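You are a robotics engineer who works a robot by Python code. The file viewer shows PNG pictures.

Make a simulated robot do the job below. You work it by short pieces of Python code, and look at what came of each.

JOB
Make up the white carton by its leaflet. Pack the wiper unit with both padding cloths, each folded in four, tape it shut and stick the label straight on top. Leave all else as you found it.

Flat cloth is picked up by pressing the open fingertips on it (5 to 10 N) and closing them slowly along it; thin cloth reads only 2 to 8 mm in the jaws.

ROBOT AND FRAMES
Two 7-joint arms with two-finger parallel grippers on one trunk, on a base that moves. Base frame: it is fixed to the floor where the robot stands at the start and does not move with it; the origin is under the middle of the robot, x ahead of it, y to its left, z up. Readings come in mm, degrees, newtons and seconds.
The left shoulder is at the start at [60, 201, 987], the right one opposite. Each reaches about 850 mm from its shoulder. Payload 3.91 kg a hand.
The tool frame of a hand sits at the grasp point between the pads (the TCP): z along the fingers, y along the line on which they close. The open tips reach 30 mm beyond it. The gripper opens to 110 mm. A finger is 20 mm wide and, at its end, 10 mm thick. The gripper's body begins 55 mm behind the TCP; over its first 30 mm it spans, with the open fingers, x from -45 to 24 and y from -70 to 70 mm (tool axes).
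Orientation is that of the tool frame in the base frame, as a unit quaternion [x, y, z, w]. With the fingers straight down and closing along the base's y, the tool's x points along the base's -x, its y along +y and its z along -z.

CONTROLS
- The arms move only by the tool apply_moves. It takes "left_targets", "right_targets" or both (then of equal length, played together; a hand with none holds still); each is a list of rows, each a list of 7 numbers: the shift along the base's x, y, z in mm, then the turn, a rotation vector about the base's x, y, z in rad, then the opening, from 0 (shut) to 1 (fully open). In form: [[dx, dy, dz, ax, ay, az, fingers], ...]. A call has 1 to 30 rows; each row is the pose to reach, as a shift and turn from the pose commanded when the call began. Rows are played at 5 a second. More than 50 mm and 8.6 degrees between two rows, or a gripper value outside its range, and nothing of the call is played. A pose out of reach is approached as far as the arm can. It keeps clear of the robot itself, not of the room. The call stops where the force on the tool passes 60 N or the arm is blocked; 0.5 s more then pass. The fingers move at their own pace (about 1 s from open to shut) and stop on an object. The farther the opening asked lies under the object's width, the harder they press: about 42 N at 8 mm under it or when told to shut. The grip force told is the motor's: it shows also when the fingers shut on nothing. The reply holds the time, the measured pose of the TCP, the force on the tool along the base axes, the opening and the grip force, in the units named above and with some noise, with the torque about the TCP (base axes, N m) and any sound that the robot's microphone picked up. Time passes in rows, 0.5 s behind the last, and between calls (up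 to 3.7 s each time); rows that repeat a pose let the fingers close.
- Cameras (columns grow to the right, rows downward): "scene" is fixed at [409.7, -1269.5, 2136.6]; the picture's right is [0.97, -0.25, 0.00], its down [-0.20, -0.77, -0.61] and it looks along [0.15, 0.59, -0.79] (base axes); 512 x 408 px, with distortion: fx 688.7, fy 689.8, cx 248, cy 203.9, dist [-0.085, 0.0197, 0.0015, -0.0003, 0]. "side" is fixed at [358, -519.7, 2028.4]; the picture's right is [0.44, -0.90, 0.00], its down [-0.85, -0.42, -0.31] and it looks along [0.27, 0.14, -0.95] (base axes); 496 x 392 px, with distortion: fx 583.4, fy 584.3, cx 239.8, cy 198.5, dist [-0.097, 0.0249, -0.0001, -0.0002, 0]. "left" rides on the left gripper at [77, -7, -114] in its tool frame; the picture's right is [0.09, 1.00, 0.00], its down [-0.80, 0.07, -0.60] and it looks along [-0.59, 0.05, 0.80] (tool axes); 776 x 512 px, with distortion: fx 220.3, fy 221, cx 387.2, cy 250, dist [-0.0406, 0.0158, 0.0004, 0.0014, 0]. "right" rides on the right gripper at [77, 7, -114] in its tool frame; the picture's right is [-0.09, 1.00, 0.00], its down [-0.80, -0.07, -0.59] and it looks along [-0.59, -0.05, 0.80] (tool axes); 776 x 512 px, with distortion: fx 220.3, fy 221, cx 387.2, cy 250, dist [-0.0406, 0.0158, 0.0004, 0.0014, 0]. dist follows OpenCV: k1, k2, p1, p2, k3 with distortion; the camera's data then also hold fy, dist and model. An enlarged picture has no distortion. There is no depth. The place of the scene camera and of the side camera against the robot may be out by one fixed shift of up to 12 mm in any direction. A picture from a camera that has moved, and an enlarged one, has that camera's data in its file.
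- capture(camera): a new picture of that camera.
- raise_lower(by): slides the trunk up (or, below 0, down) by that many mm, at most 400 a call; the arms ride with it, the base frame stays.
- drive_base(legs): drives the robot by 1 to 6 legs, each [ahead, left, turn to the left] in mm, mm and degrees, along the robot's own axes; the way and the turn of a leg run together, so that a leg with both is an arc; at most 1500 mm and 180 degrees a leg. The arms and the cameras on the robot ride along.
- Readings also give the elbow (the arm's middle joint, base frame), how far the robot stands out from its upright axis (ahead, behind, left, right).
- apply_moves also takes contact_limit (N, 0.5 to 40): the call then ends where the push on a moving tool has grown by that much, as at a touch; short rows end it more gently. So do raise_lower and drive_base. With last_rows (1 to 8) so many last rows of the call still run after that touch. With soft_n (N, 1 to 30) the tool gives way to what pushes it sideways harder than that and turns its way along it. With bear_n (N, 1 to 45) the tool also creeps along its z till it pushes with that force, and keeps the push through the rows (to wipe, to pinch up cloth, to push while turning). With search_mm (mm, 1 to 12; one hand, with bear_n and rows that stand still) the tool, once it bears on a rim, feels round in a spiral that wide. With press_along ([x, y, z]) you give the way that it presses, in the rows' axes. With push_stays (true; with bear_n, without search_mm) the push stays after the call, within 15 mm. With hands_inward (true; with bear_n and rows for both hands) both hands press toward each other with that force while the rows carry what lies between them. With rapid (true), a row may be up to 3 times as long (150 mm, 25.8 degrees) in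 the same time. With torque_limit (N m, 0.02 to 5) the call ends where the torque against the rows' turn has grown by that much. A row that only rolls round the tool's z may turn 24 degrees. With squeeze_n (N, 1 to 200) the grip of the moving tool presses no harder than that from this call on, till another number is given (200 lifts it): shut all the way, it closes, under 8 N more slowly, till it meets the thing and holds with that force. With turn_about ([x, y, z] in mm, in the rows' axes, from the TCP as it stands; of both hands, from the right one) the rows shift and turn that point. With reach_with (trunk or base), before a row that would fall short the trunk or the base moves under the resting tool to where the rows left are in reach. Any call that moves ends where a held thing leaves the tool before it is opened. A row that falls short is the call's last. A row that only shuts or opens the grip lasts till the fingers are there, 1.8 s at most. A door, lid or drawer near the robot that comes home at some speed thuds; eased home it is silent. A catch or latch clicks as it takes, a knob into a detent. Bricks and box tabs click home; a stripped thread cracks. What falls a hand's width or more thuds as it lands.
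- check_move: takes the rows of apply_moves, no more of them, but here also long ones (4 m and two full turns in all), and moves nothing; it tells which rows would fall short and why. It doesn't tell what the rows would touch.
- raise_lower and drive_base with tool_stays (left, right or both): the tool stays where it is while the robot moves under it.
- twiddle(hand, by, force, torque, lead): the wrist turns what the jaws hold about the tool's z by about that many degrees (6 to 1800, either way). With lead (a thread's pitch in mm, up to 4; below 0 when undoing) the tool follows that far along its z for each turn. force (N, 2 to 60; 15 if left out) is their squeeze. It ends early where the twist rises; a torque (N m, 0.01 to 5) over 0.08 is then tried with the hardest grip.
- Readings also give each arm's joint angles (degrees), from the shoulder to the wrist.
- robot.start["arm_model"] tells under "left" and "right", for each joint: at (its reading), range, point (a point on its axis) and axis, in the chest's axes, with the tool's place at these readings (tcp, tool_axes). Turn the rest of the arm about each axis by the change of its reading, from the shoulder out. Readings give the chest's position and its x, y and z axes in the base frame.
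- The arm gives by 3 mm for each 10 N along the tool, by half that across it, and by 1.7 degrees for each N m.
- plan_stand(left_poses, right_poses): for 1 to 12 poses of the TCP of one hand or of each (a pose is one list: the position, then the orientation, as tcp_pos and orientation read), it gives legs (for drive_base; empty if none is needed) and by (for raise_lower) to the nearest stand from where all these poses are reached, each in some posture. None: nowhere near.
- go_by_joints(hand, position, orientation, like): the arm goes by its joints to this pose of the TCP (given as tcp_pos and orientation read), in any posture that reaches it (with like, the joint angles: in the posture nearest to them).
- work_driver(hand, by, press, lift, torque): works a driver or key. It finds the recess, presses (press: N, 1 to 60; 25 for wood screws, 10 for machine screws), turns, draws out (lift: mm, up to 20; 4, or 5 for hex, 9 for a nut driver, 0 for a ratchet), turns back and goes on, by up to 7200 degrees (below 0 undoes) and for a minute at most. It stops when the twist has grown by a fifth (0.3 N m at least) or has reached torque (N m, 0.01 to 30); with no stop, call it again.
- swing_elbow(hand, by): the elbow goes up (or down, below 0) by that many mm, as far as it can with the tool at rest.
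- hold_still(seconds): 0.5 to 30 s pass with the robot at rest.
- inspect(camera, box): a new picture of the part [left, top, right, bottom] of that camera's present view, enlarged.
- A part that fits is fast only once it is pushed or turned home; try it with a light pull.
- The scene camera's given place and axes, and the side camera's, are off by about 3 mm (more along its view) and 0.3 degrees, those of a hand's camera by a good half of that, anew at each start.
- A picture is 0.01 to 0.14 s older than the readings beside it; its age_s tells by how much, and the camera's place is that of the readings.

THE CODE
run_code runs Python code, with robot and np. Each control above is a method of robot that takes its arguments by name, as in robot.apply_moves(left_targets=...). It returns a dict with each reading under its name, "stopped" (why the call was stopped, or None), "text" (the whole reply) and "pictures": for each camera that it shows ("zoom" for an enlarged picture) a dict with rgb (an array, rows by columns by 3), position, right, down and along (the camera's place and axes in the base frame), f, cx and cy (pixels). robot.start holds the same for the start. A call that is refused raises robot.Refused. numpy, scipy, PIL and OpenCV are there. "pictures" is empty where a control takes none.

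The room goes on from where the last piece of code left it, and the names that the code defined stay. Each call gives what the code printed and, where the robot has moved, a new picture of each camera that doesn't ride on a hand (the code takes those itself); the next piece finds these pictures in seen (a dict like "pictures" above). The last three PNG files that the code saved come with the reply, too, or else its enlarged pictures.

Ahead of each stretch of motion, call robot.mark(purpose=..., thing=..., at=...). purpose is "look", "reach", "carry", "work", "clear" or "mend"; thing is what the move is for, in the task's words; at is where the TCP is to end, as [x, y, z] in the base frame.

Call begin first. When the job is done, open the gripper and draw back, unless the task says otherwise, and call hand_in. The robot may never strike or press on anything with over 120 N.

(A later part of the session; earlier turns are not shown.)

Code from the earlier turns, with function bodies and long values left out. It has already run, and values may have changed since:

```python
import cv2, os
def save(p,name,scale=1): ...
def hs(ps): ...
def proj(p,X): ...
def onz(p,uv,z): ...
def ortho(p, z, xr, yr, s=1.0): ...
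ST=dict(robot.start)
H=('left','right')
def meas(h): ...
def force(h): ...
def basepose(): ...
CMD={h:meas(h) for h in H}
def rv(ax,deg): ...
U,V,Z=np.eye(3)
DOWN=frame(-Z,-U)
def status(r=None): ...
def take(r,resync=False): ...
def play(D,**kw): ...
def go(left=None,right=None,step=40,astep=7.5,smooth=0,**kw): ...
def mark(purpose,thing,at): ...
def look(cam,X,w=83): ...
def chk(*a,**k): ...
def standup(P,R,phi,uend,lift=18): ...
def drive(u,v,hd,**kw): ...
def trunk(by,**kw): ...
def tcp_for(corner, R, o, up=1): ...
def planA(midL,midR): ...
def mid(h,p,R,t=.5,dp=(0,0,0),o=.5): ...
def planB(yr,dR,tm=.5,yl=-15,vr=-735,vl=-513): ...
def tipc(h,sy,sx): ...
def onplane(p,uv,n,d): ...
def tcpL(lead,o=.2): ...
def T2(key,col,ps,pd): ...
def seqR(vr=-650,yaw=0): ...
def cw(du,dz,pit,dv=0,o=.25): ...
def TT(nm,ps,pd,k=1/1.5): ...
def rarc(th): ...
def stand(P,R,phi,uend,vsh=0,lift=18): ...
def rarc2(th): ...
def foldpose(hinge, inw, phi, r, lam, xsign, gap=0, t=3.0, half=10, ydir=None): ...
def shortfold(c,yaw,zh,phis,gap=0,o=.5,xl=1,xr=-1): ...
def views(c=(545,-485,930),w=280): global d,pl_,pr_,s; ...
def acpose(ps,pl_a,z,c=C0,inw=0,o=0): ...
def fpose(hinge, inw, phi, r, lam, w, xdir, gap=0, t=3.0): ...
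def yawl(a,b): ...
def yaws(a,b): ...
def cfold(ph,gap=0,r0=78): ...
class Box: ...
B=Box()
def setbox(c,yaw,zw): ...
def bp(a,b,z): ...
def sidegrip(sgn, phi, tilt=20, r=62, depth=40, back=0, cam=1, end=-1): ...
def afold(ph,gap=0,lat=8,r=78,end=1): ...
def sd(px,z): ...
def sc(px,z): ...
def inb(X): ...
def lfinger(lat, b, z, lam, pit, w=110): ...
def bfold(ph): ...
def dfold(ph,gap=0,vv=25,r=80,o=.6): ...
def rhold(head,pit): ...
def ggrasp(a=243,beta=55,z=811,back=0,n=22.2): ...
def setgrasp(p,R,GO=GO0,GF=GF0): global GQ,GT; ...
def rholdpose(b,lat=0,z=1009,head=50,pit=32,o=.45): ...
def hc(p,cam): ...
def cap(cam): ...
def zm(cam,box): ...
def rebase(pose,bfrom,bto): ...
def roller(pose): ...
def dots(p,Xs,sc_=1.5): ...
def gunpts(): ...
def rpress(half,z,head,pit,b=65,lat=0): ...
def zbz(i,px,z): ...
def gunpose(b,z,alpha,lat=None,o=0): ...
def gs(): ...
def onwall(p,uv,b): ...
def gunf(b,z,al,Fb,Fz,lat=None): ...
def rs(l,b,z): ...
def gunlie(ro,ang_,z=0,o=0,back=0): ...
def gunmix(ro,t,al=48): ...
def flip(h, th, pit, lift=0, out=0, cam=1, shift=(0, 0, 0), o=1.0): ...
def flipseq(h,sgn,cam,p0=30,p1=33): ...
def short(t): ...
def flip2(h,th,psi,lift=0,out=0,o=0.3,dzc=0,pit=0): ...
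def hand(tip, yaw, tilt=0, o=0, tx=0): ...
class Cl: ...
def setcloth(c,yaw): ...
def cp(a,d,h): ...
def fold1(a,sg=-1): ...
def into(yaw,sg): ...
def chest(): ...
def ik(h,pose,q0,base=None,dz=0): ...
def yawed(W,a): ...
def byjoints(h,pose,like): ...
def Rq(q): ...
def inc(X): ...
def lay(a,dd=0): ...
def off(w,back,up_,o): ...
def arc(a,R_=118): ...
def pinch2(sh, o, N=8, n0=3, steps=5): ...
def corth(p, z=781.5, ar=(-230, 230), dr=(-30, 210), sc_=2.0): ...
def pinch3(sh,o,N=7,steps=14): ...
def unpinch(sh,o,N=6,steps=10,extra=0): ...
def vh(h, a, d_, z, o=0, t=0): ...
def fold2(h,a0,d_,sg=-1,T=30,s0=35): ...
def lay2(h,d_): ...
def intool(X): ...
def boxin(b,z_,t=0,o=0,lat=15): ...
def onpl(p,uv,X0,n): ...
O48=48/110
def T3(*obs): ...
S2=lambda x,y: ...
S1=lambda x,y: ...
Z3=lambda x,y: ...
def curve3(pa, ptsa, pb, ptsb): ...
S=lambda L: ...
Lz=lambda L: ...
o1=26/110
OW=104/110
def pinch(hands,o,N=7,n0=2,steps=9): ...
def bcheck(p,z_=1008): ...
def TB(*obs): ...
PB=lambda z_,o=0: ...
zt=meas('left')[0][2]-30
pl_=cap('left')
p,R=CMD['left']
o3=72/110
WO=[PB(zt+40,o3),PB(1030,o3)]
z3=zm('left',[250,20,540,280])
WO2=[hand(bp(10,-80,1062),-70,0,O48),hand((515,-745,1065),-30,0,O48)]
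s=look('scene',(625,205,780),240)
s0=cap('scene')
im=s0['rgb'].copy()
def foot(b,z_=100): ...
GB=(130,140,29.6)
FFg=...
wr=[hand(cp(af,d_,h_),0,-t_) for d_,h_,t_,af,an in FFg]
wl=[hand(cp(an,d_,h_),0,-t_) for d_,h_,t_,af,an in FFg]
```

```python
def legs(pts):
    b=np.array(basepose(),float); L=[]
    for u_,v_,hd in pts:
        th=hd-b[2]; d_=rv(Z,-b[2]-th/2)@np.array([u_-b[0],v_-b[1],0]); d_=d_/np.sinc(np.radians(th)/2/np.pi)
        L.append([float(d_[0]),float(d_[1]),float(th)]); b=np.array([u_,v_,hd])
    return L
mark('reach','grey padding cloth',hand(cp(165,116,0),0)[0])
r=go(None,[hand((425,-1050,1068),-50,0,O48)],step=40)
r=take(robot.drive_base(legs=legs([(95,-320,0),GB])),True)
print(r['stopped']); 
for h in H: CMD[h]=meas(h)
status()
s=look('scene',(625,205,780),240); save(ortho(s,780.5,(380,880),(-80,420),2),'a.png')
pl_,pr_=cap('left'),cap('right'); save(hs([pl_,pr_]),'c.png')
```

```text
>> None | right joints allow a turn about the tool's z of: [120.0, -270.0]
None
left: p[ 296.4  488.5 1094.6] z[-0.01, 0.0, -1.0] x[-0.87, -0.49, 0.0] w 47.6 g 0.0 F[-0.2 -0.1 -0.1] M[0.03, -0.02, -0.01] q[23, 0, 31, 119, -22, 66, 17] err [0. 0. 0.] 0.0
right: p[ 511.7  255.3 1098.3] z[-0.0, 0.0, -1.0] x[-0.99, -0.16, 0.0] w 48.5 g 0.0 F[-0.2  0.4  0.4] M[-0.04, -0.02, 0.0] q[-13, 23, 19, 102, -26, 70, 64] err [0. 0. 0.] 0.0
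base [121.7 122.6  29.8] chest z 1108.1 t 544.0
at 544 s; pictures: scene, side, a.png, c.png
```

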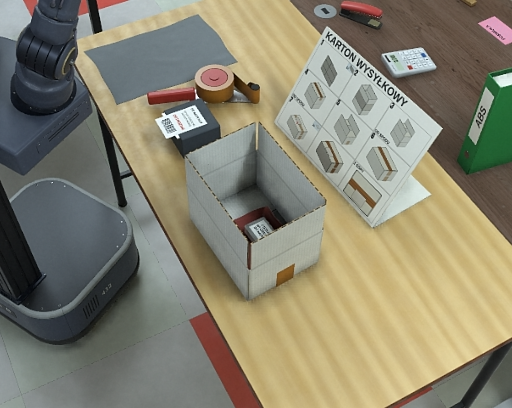

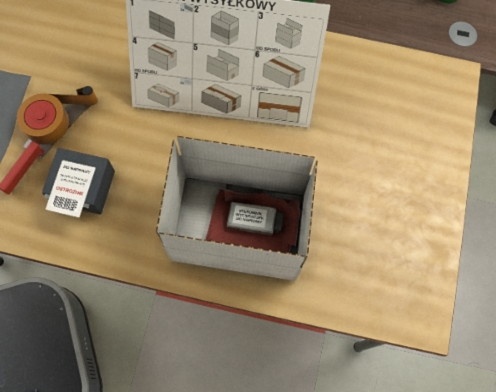

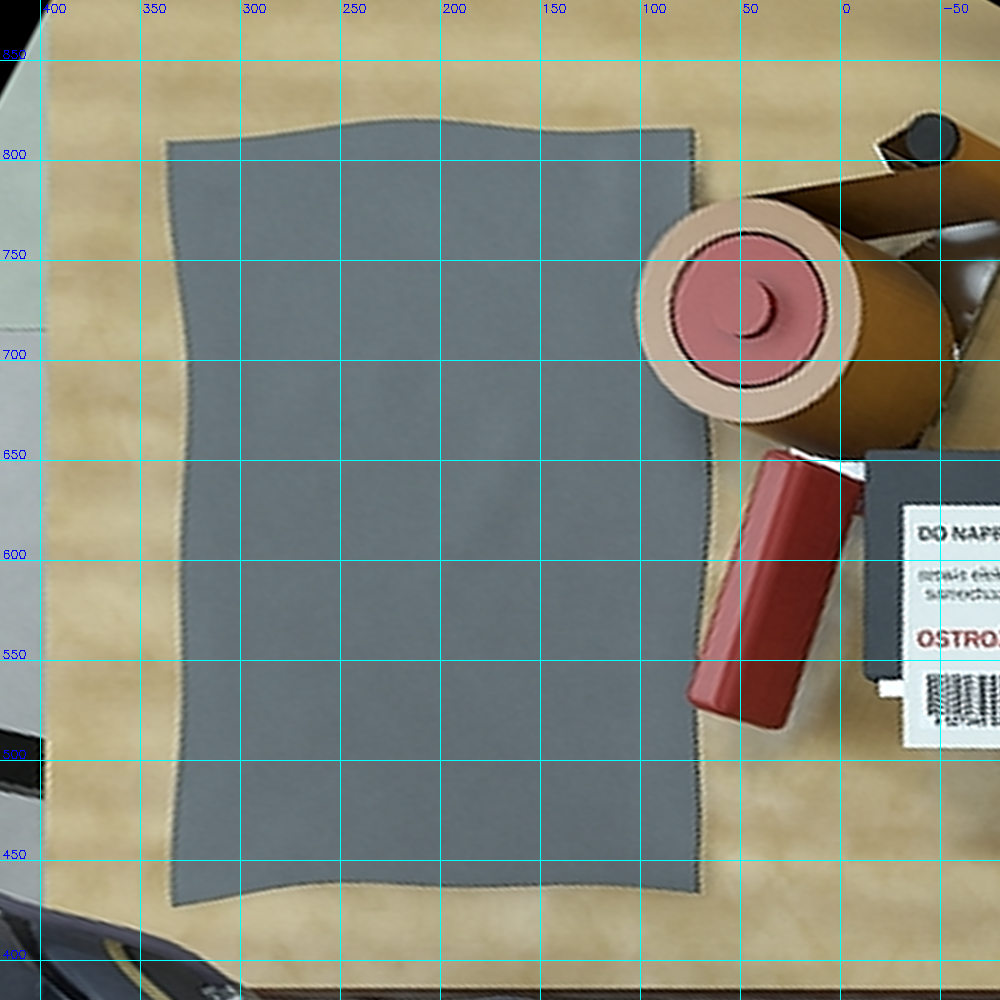

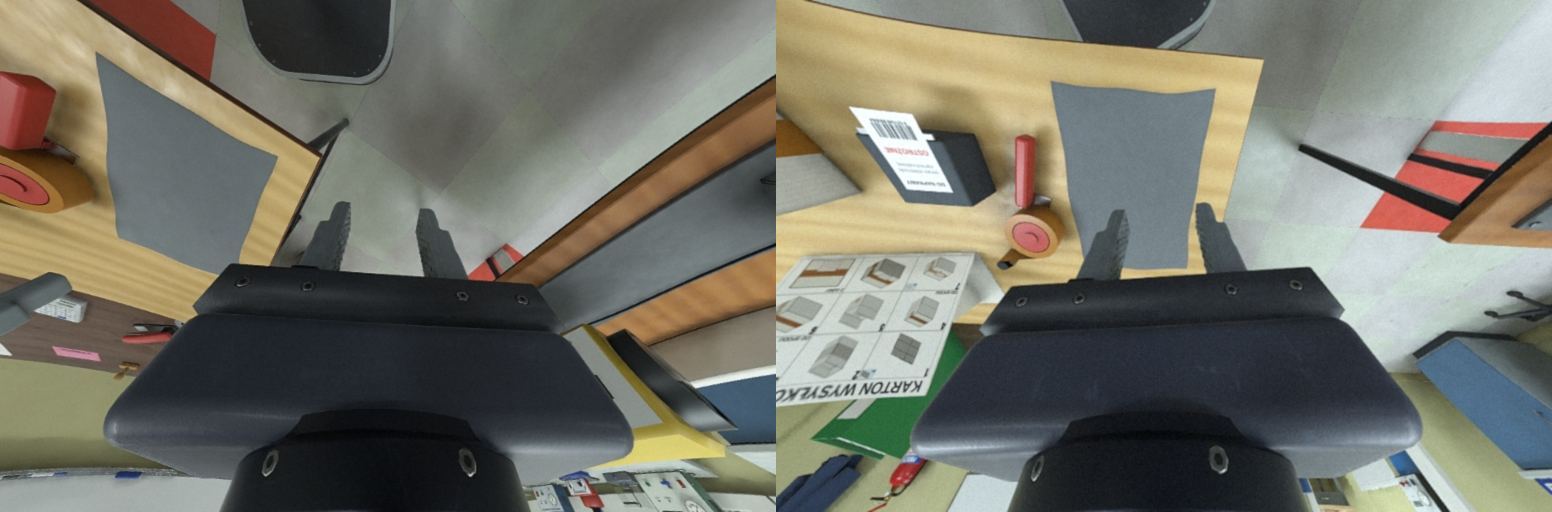

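```python
print([onz(pl_,q,800).round(0) for q in ((500,280),(775,82))])
AF,AN,DF,DN=168.5,-154.5,119,115.5
wr=[hand(cp(30,150,190),4,0,O48),hand(cp(AF-8,DF,55),0,0,O48),hand(cp(AF,DF,16),0,0,O48)]
wl=[hand(cp(-235,300,210),16,0,O48),hand(cp(AN-6,DN+15,55),1,0,O48),hand(cp(AN,DN,16),0,0,O48)]
FFg=[(116,0,0,AF,AN),(104,40,0,162,-161),(82,148,0,144,-180),(86,138,0,142,-182),(112,127,3,142,-182),(137,104,9,142,-182),(168,62,17,142,-182),(194,32,23,142,-182),(212,15,26,142,-182),(224,60,20,138,-182)]
print(chk(wl+[hand(cp(an,d_,h_),0,-t_) for d_,h_,t_,af,an in FFg],wr+[hand(cp(af,d_,h_),0,-t_) for d_,h_,t_,af,an in FFg])[:700])
r=go(wl,wr,step=40,smooth=2); status()
pl_,pr_=cap('left'),cap('right')
save(hs([corth(pl_,780.5,(-230,-60),(-30,290),2.5),corth(pr_,780.5,(60,230),(-30,290),2.5)]),'b.png')
```

```text
[array([396., 914., 800.]), array([-83., 912., 800.])]
every row is in reach
>> None | left joints allow a turn about the tool's z of: [240.0, -200.0] / right joints allow a turn about the tool's z of: [170.0, -220.0]
left: p[466.9 187.4 825.4] z[-0.0, -0.0, -1.0] x[-1.0, 0.0, 0.0] w 47.6 g 0.0 F[-0.3  0.3 -0.1] M[-0.04, -0.02, -0.01] q[-26, 72, 24, 100, -63, 44, 66] err [-0.6 -0.1 -0.1] 0.1
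right: p[790.5 190.1 825.9] z[0.0, -0.0, -1.0] x[-1.0, 0.0, -0.0] w 48.5 g 0.1 F[0.3 0.3 0. ] M[-0.02, 0.04, 0.01] q[12, 65, 6, 62, -32, 54, 39] err [-0.  -0.9  0.4] 0.3
base [121.7 122.5  29.8] chest z 1107.8 t 547.6
at 548 s; pictures: scene, side, b.png
```

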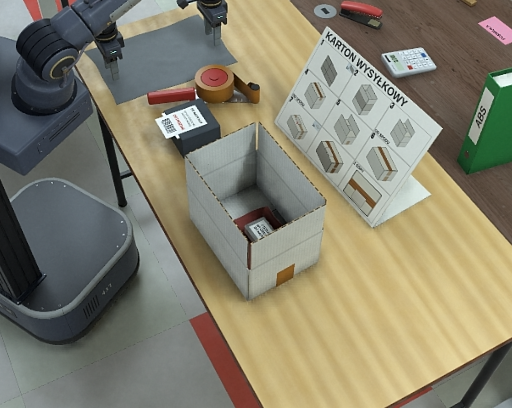

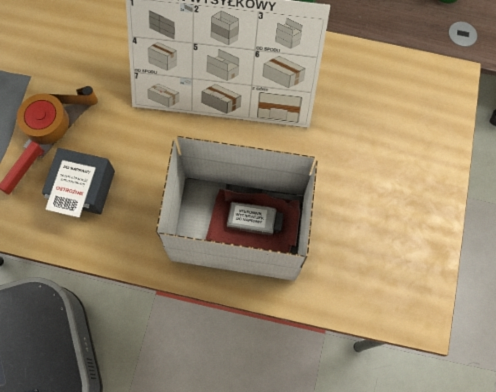

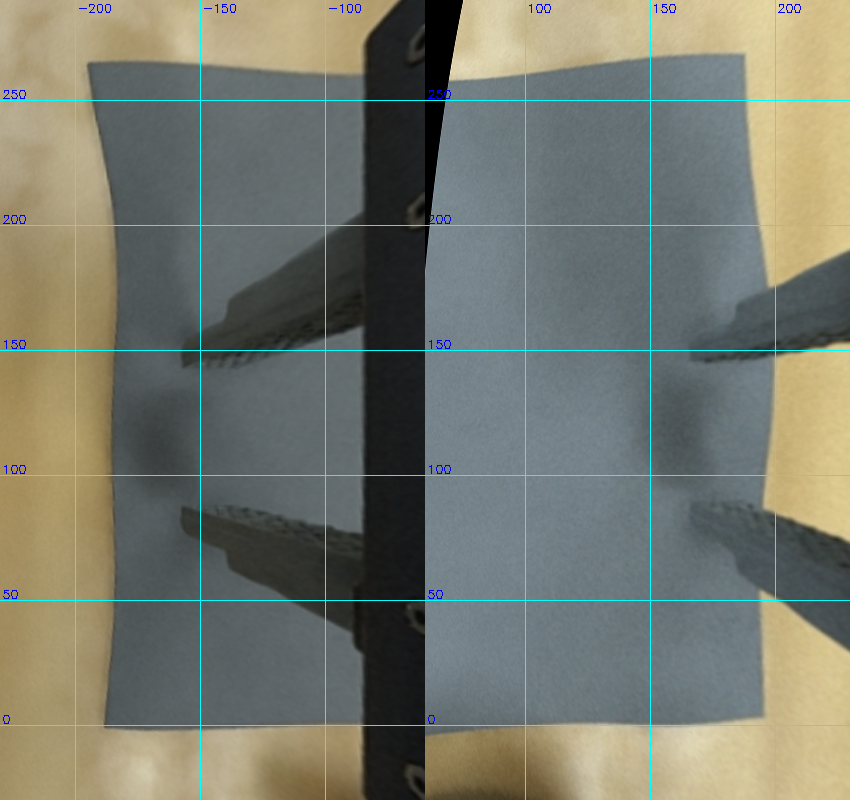

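```python
AF,AN,DF,DN=168.5,-155,120.3,117
r=go([hand(cp(AN,DN,-0.3),0,0,O48)],[hand(cp(AF,DF,0.2),0,0,O48)],step=8)
r=pinch(H,O48,7,n0=2,steps=10)
for h in H: CMD[h]=(meas(h)[0]-0.42*force(h)[2]*Z,DOWN)
status()
pl_,pr_=cap('left'),cap('right'); save(hs([pl_,pr_]),'b.png')
if min(ST['left_width'],ST['right_width'])>1.5:
    FFg=[(108,40,0,162,-161),(82,148,0,143,-181)]
    mark('work','grey padding cloth (fold in half)',hand(cp(142,212,15),0,-26)[0])
    r=go([hand(cp(an,d_,h_),0,-t_) for d_,h_,t_,af,an in FFg],[hand(cp(af,d_,h_),0,-t_) for d_,h_,t_,af,an in FFg],step=25,smooth=1)
    status()
    pl_,pr_=cap('left'),cap('right'); save(hs([pl_,pr_]),'c.png')
    s=look('scene',cp(0,100,60),200); save(s,'a.png',2)
```

```text
>> None | left joints allow a turn about the tool's z of: [240.0, -200.0] / right joints allow a turn about the tool's z of: [170.0, -220.0]
>> None | left joints allow a turn about the tool's z of: [240.0, -200.0] / right joints allow a turn about the tool's z of: [170.0, -220.0]
left: p[466.9 188.9 811.4] z[-0.0, -0.0, -1.0] x[-1.0, -0.0, 0.0] w 2.3 g 41.5 F[-1.   0.5  8.9] M[-0.01, 0.06, -0.02] q[-26, 74, 22, 99, -64, 43, 66] err [0.  0.  3.7] 0.3
right: p[790.6 191.7 812. ] z[0.0, 0.01, -1.0] x[-1.0, 0.01, -0.0] w 2.1 g 41.8 F[ 0.5 -0.1  5.8] M[-0.07, -0.07, 0.01] q[13, 67, 6, 61, -32, 52, 39] err [0.  0.  2.4] 0.5
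base [121.7 122.5  29.8] chest z 1107.8 t 555.9
>> None | left joints allow a turn about the tool's z of: [250.0, -180.0] / right joints allow a turn about the tool's z of: [170.0, -230.0]
left: p[440.6 154.1 959.3] z[-0.0, -0.0, -1.0] x[-1.0, -0.0, 0.0] w 2.1 g 41.8 F[ 0.3 -0.2 -0.2] M[0.05, -0.02, 0.0] q[-30, 57, 35, 103, -49, 58, 64] err [-0.4  0.1  1.8] 0.3
right: p[764.4 154.2 956.6] z[-0.0, 0.01, -1.0] x[-1.0, 0.0, 0.0] w 2.1 g 41.8 F[-0.5  0.3  0. ] M[-0.03, 0.01, 0.01] q[12, 46, 7, 74, -29, 61, 38] err [-0.6  0.2 -0.9] 0.4
base [121.7 122.5  29.8] chest z 1107.9 t 557.8
at 560 s; pictures: scene, side, b.png, c.png, a.png
```

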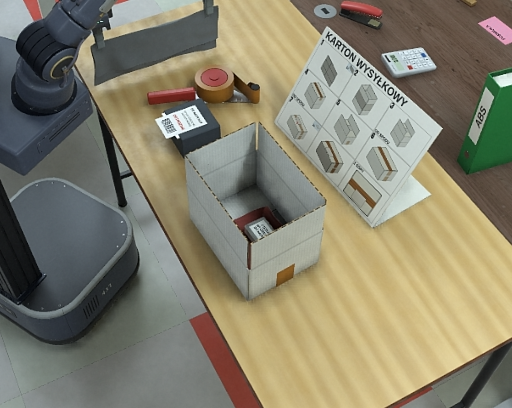

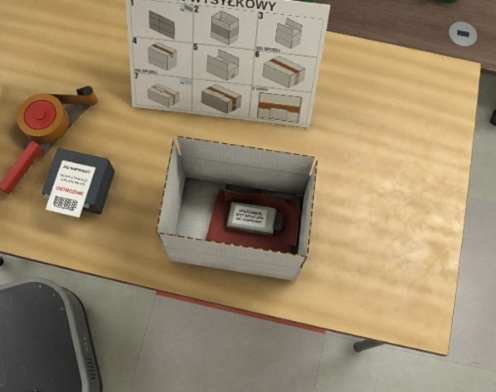

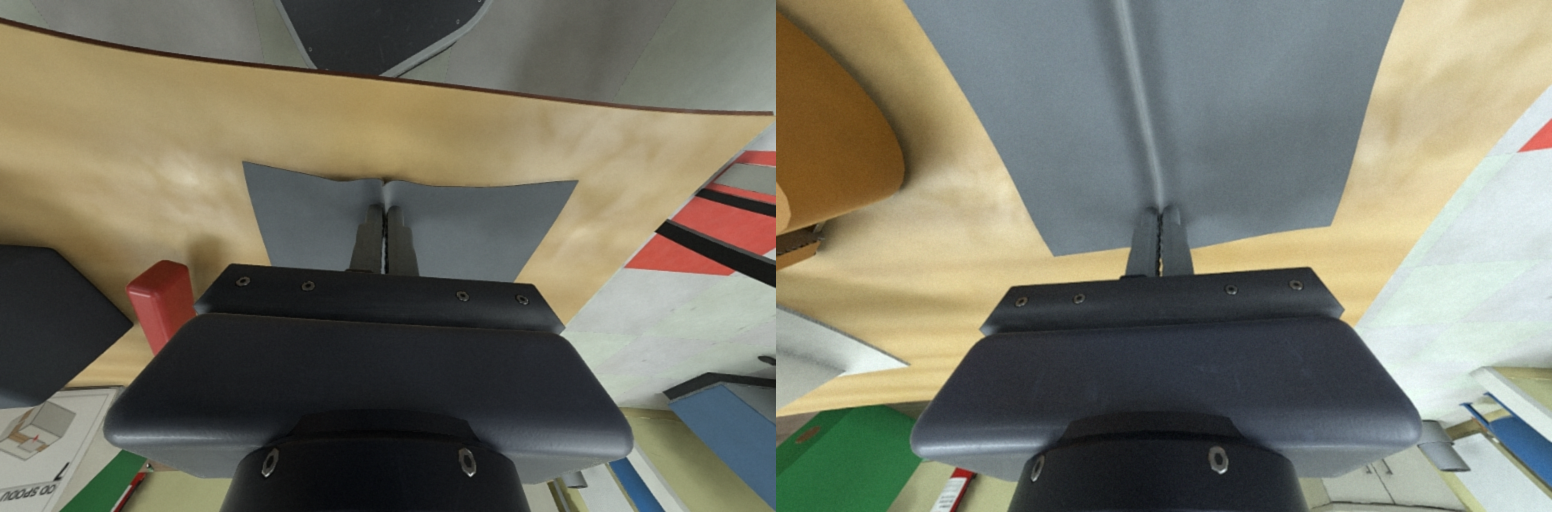

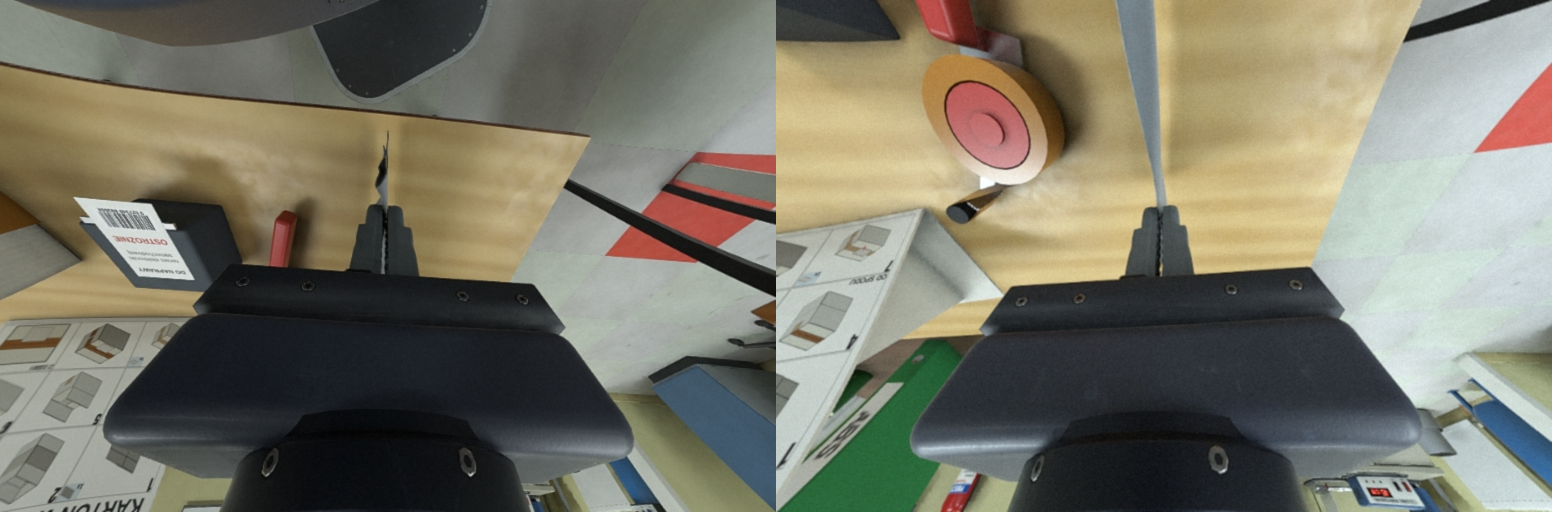

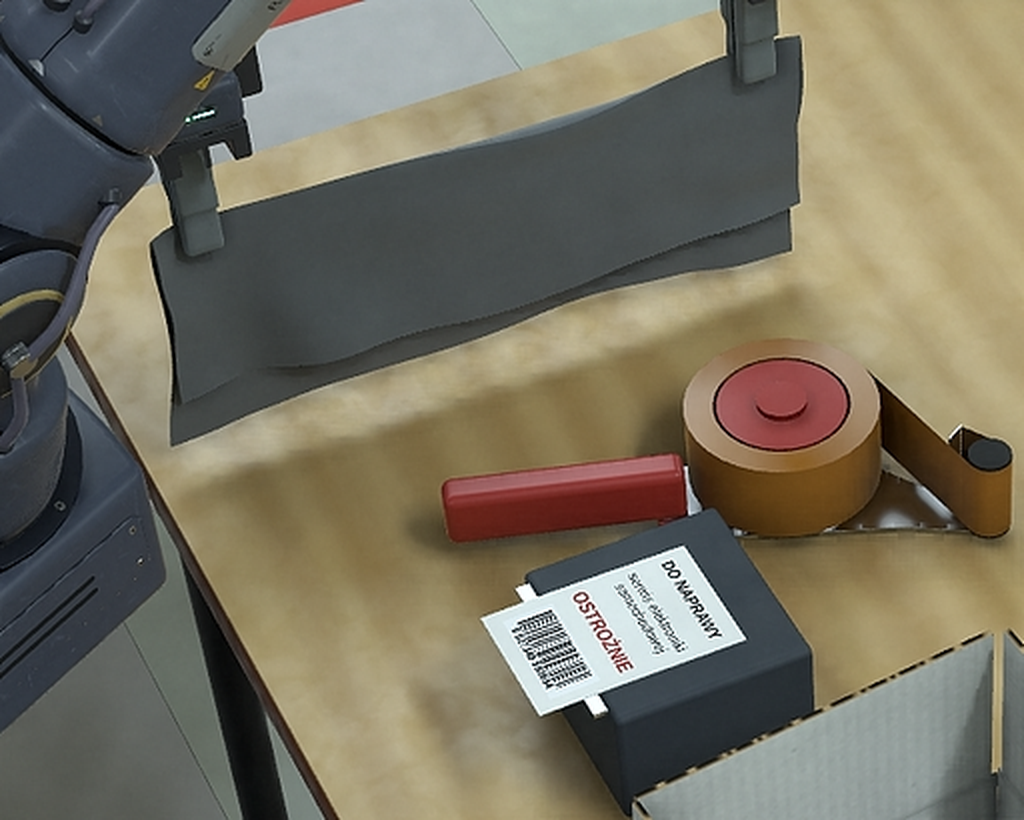

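```python
FFg=[(87,138,0),(112,128,3),(137,105,9),(168,63,17),(194,32,23),(212,15,26)]
r=go([hand(cp(-181,d_,h_-1),0,-t_) for d_,h_,t_ in FFg],[hand(cp(143,d_,h_+1),0,-t_) for d_,h_,t_ in FFg],step=22,astep=5,smooth=1)
status()
s=look('scene',cp(0,150,0),200); save(s,'a.png',2); save(corth(s,781.5,(-240,220),(30,300)),'b.png')
pl_,pr_=cap('left'),cap('right'); save(hs([pl_,pr_]),'c.png')
wr2=[hand(cp(143,212,16),0,-26,o1),hand(cp(141,222,29),0,-24,o1),hand(cp(137,224,60),0,-18,.3),hand(cp(70,198,90),40,-6,.6),hand(cp(-34,172,60),90,0,OW)]
wl2=[hand(cp(-181,212,14),0,-26,o1),hand(cp(-181,224,28),0,-26,o1),hand(cp(-181,234,60),0,-24,.3),hand(cp(-230,300,160),8,-12,.3),hand(cp(-330,400,285),20,0,.3)]
print(chk(wl2,wr2))
```

```text
>> None | left joints allow a turn about the tool's z of: [210.0, -240.0] / right joints allow a turn about the tool's z of: [130.0, -220.0]
left: p[440.2 297.7 821.7] z[0.0, -0.44, -0.9] x[-1.0, -0.0, -0.0] w 2.3 g 42.0 F[0.4 0.6 1.9] M[-0.03, -0.02, -0.03] q[13, 68, 34, 108, -55, 34, 29] err [-0.8  0.5  1.2] 0.1
right: p[764.7 297.3 821.6] z[0.0, -0.44, -0.9] x[-1.0, -0.0, -0.0] w 2.1 g 41.6 F[-0.8 -0.   0.6] M[0.08, 0.0, 0.0] q[-7, 93, -4, 19, -36, 90, 46] err [-0.3  0.2 -0.9] 0.2
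base [121.7 122.5  29.8] chest z 1108.4 t 563.2
every row is in reach
at 563 s; pictures: scene, side, a.png, b.png, c.png
```

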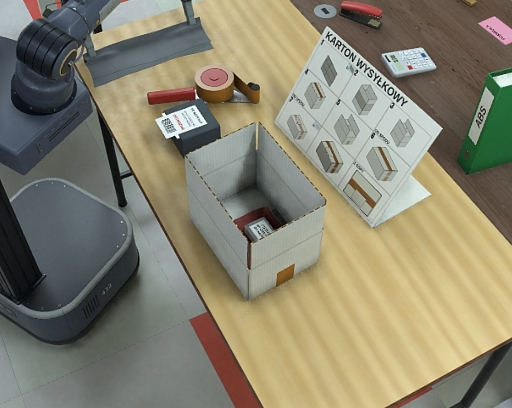

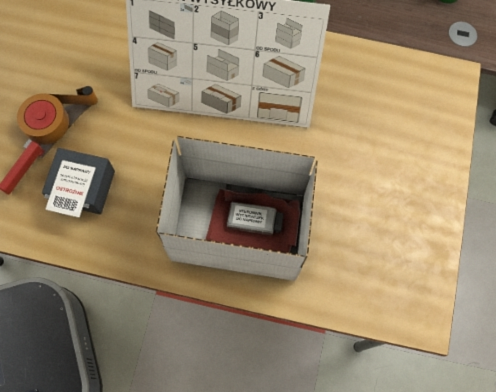

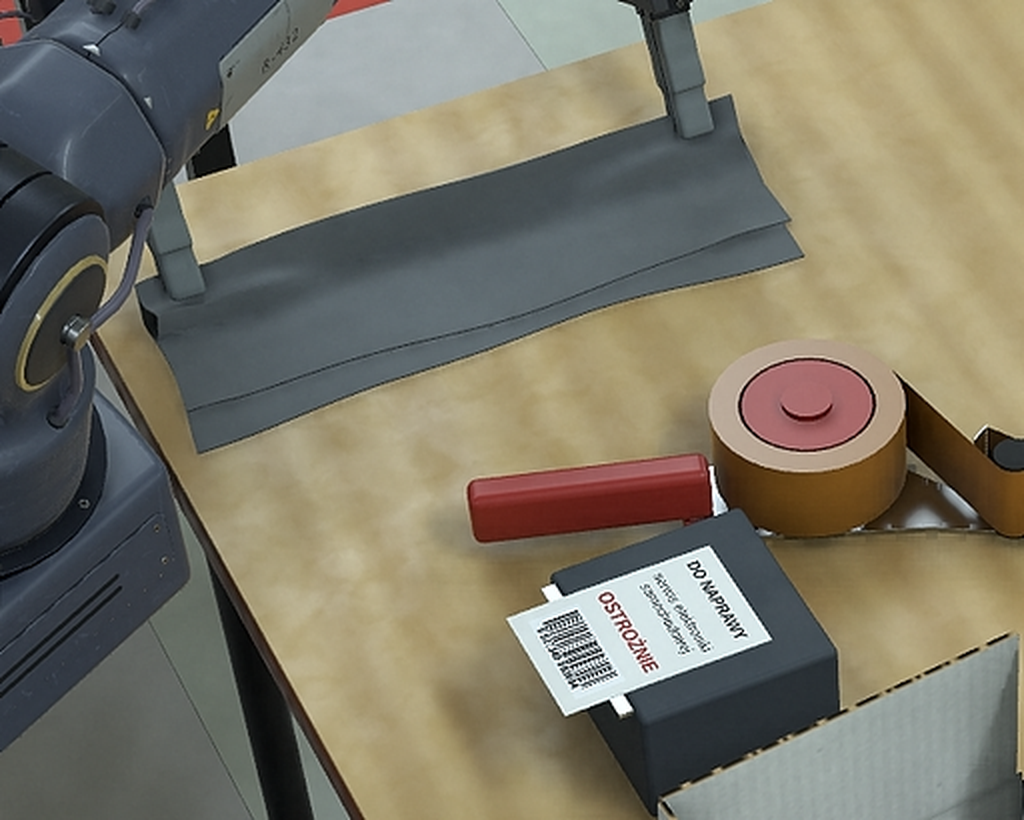

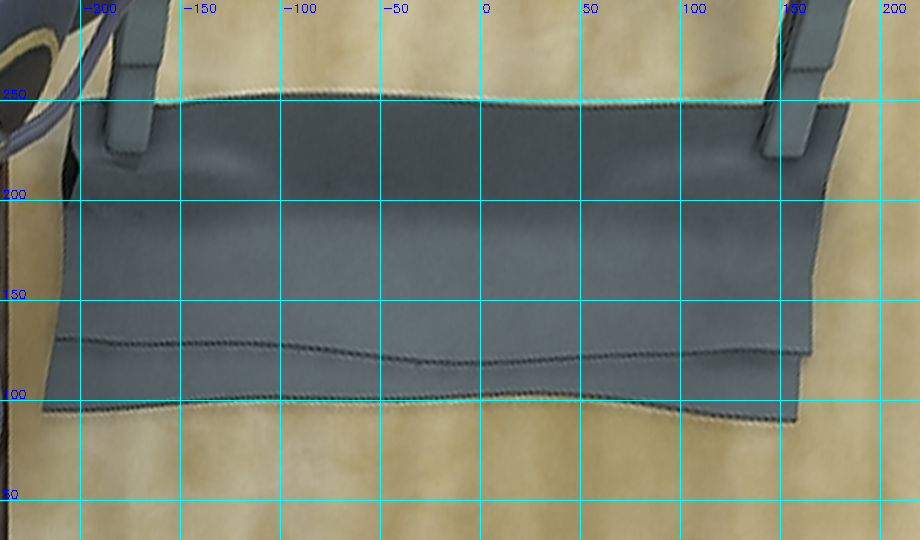

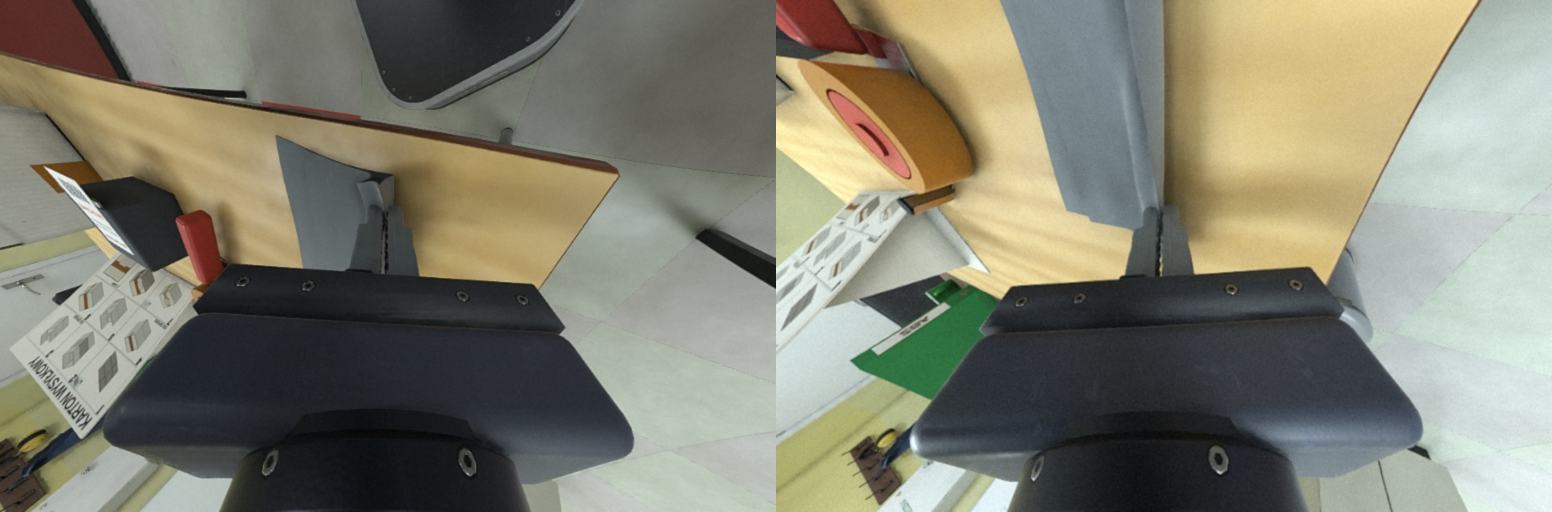

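```python
mark('clear','grey padding cloth',wr2[2][0])
r=go(wl2[:1],wr2[:1])
r=go(wl2[1:3],wr2[1:3],step=15,smooth=1)
mark('reach','grey padding cloth (second fold)',hand(cp(-34,172,0),90)[0])
r=go(wl2[3:],wr2[3:],step=38,smooth=1)
status()
pr_=cap('right'); s=look('scene',cp(0,150,0),200); save(s,'a.png',2); save(corth(pr_,781.5,(-240,220),(50,300)),'c.png'); save(corth(s,781.5,(-240,220),(50,300)),'b.png')
```

```text
>> None | left joints allow a turn about the tool's z of: [210.0, -240.0] / right joints allow a turn about the tool's z of: [130.0, -220.0]
>> None | left joints allow a turn about the tool's z of: [210.0, -240.0] / right joints allow a turn about the tool's z of: [130.0, -220.0]
>> None | left joints allow a turn about the tool's z of: [180.0, -250.0] / right joints allow a turn about the tool's z of: [270.0, -170.0]
left: p[ 291.6  471.4 1095.5] z[0.0, 0.0, -1.0] x[-0.94, -0.34, -0.0] w 33.1 g 0.1 F[-0.1 -0.1  0. ] M[0.01, -0.0, -0.01] q[40, -3, 50, 121, -19, 65, 8] err [-0.4 -0.6  1. ] 0.2
right: p[587.  244.1 868.2] z[0.0, 0.0, -1.0] x[-0.0, -1.0, -0.0] w 104.2 g 0.1 F[0.1 0.5 0.3] M[-0.05, 0.01, 0.01] q[6, 52, 18, 102, -54, 44, -9] err [-1.   0.1 -1.3] 0.2
base [121.7 122.5  29.8] chest z 1108.4 t 569.5
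at 570 s; pictures: scene, side, a.png, c.png, b.png
```

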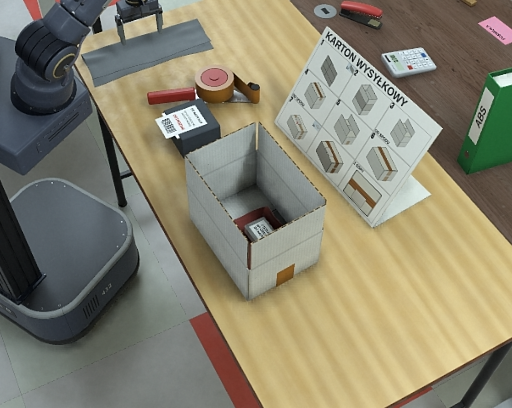

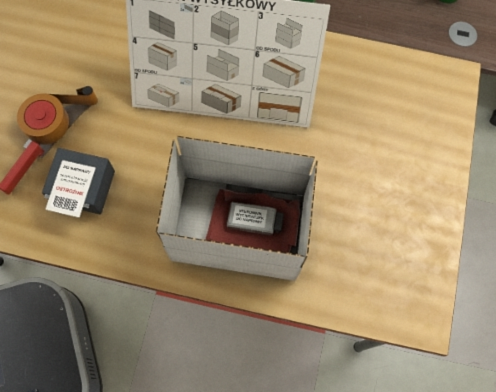

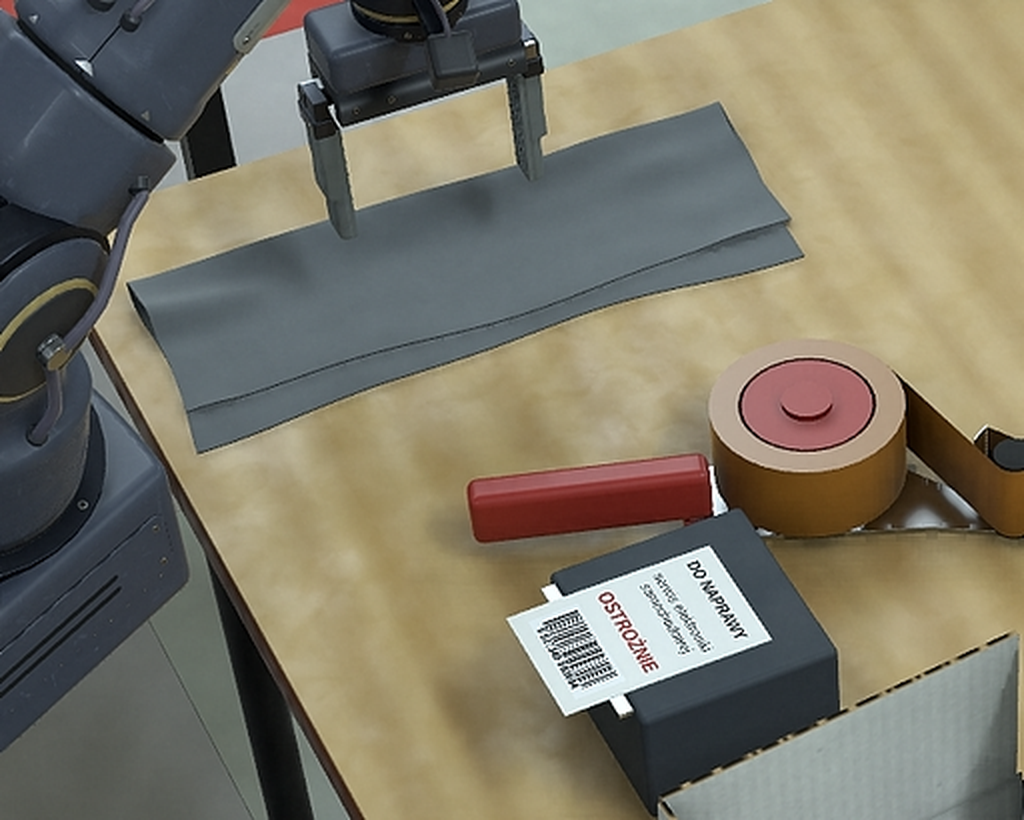

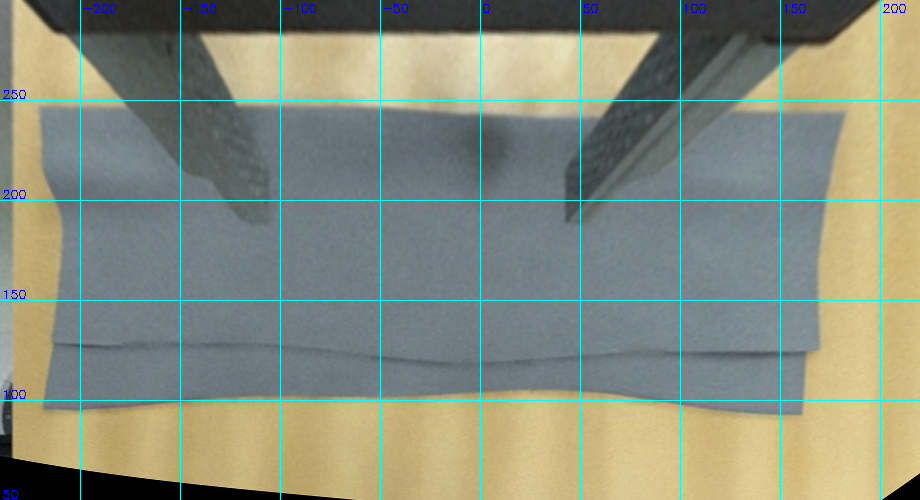

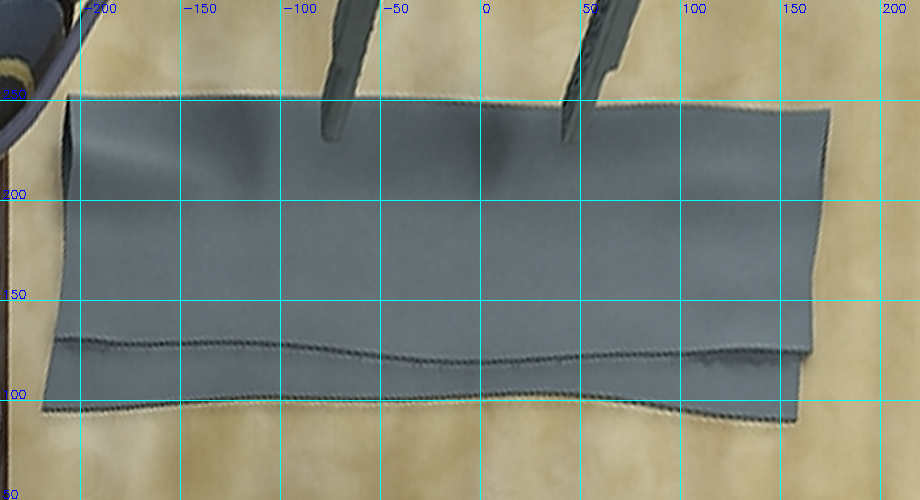

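```python
r=go(None,[hand(cp(-34,176,20),90,0,OW),hand(cp(-34,176,2.6),90,0,OW)],step=20)
r=pinch(['right'],OW,9,n0=2,steps=14)
CMD['right']=(meas('right')[0]-0.42*force('right')[2]*Z,hand((0,0,0),90)[1])
status()
pr_=cap('right'); s=look('scene',cp(0,150,0),200); save(s,'a.png',2); save(pr_,'b.png'); save(corth(pr_,781.5,(-240,220),(50,300)),'c.png')
```

```text
>> None | right joints allow a turn about the tool's z of: [270.0, -170.0]
>> None | right joints allow a turn about the tool's z of: [270.0, -170.0]
left: p[ 291.3  471.5 1095.6] z[0.0, 0.0, -1.0] x[-0.94, -0.34, -0.0] w 33.1 g 0.0 F[-0.2 -0.3  0.2] M[0.03, -0.01, -0.01] q[40, -3, 50, 121, -19, 65, 8] err [0. 0. 0.] 0.0
right: p[587.3 248.8 812.5] z[-0.0, 0.0, -1.0] x[-0.0, -1.0, -0.0] w 7.6 g 5.4 F[-1.2 -1.1  9.1] M[0.01, 0.08, -0.01] q[4, 59, 14, 100, -58, 38, -6] err [0.  0.  3.8] 0.1
base [121.7 122.5  29.8] chest z 1108.4 t 581.5
at 582 s; pictures: scene, side, a.png, b.png, c.png
```

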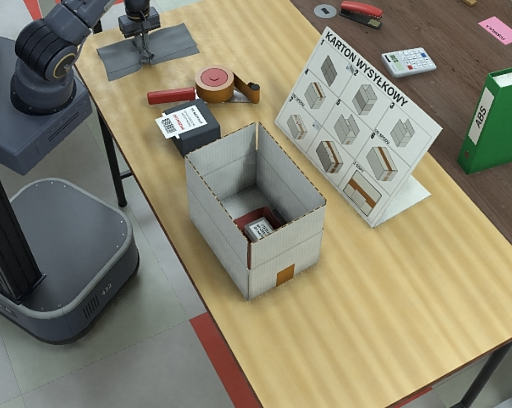

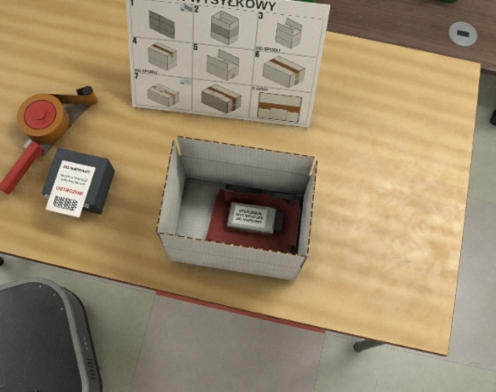

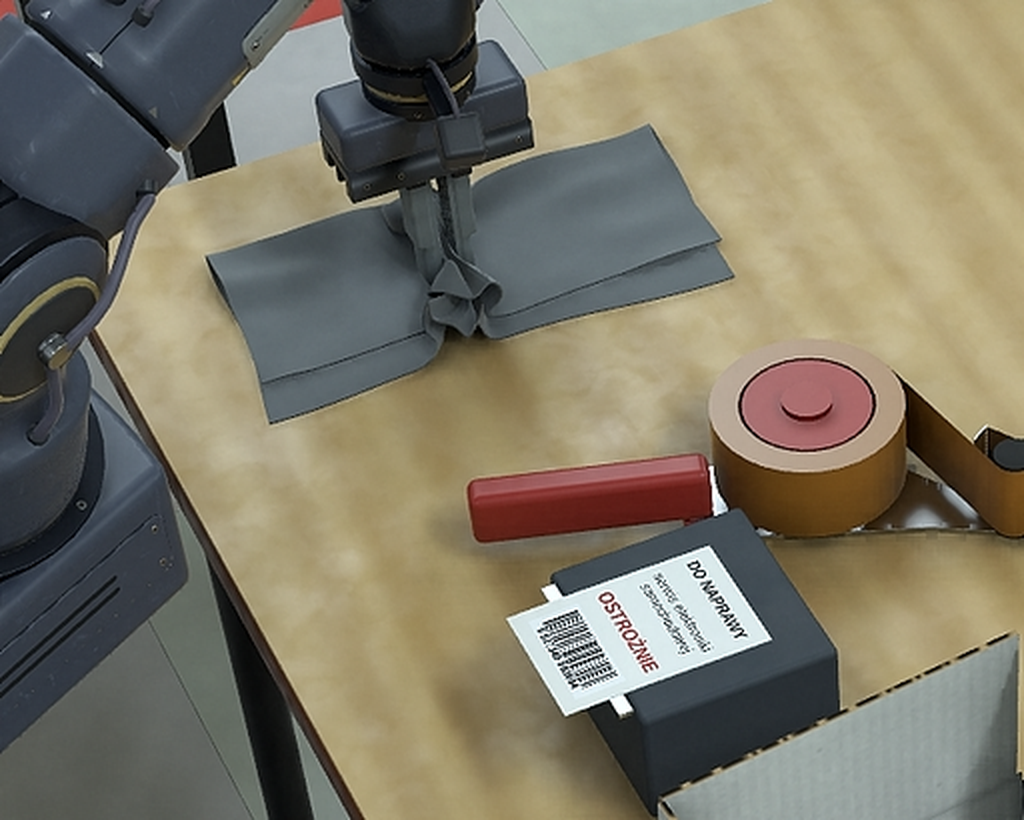

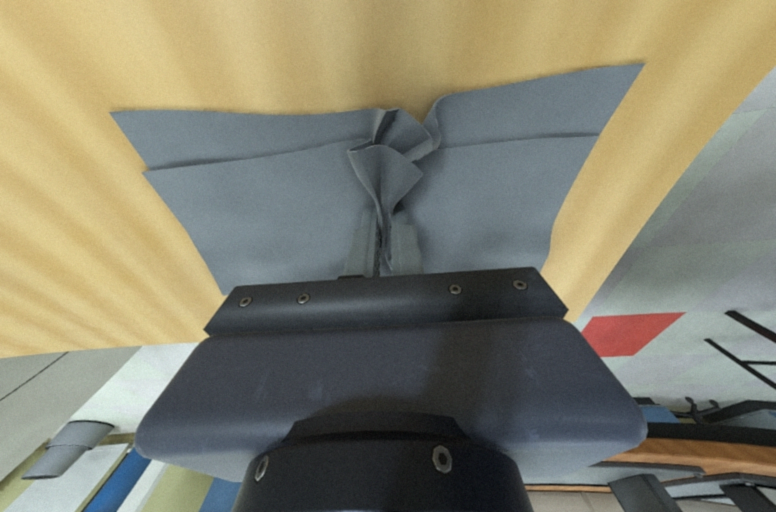

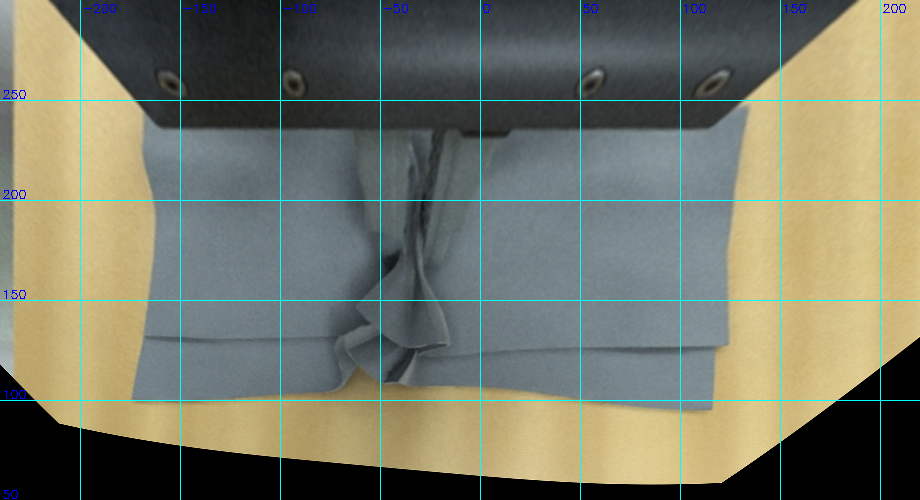

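```python
mark('carry','grey padding cloth',boxin(-69,830,0)[0])
r=go(None,[hand(cp(-34,176,40),90)],step=18); print(ST['right_width'],ST['right_grip_force'])
pr_=cap('right'); z1=look('scene',cp(-34,150,20),90); z3=zm('right',[290,60,480,250]); save(z1,'a.png',2); save(z3,'b.png',1.2)
```

```text
>> None | right joints allow a turn about the tool's z of: [270.0, -170.0]
4.6 42.3
at 583 s; pictures: scene, side, a.png, b.png
```

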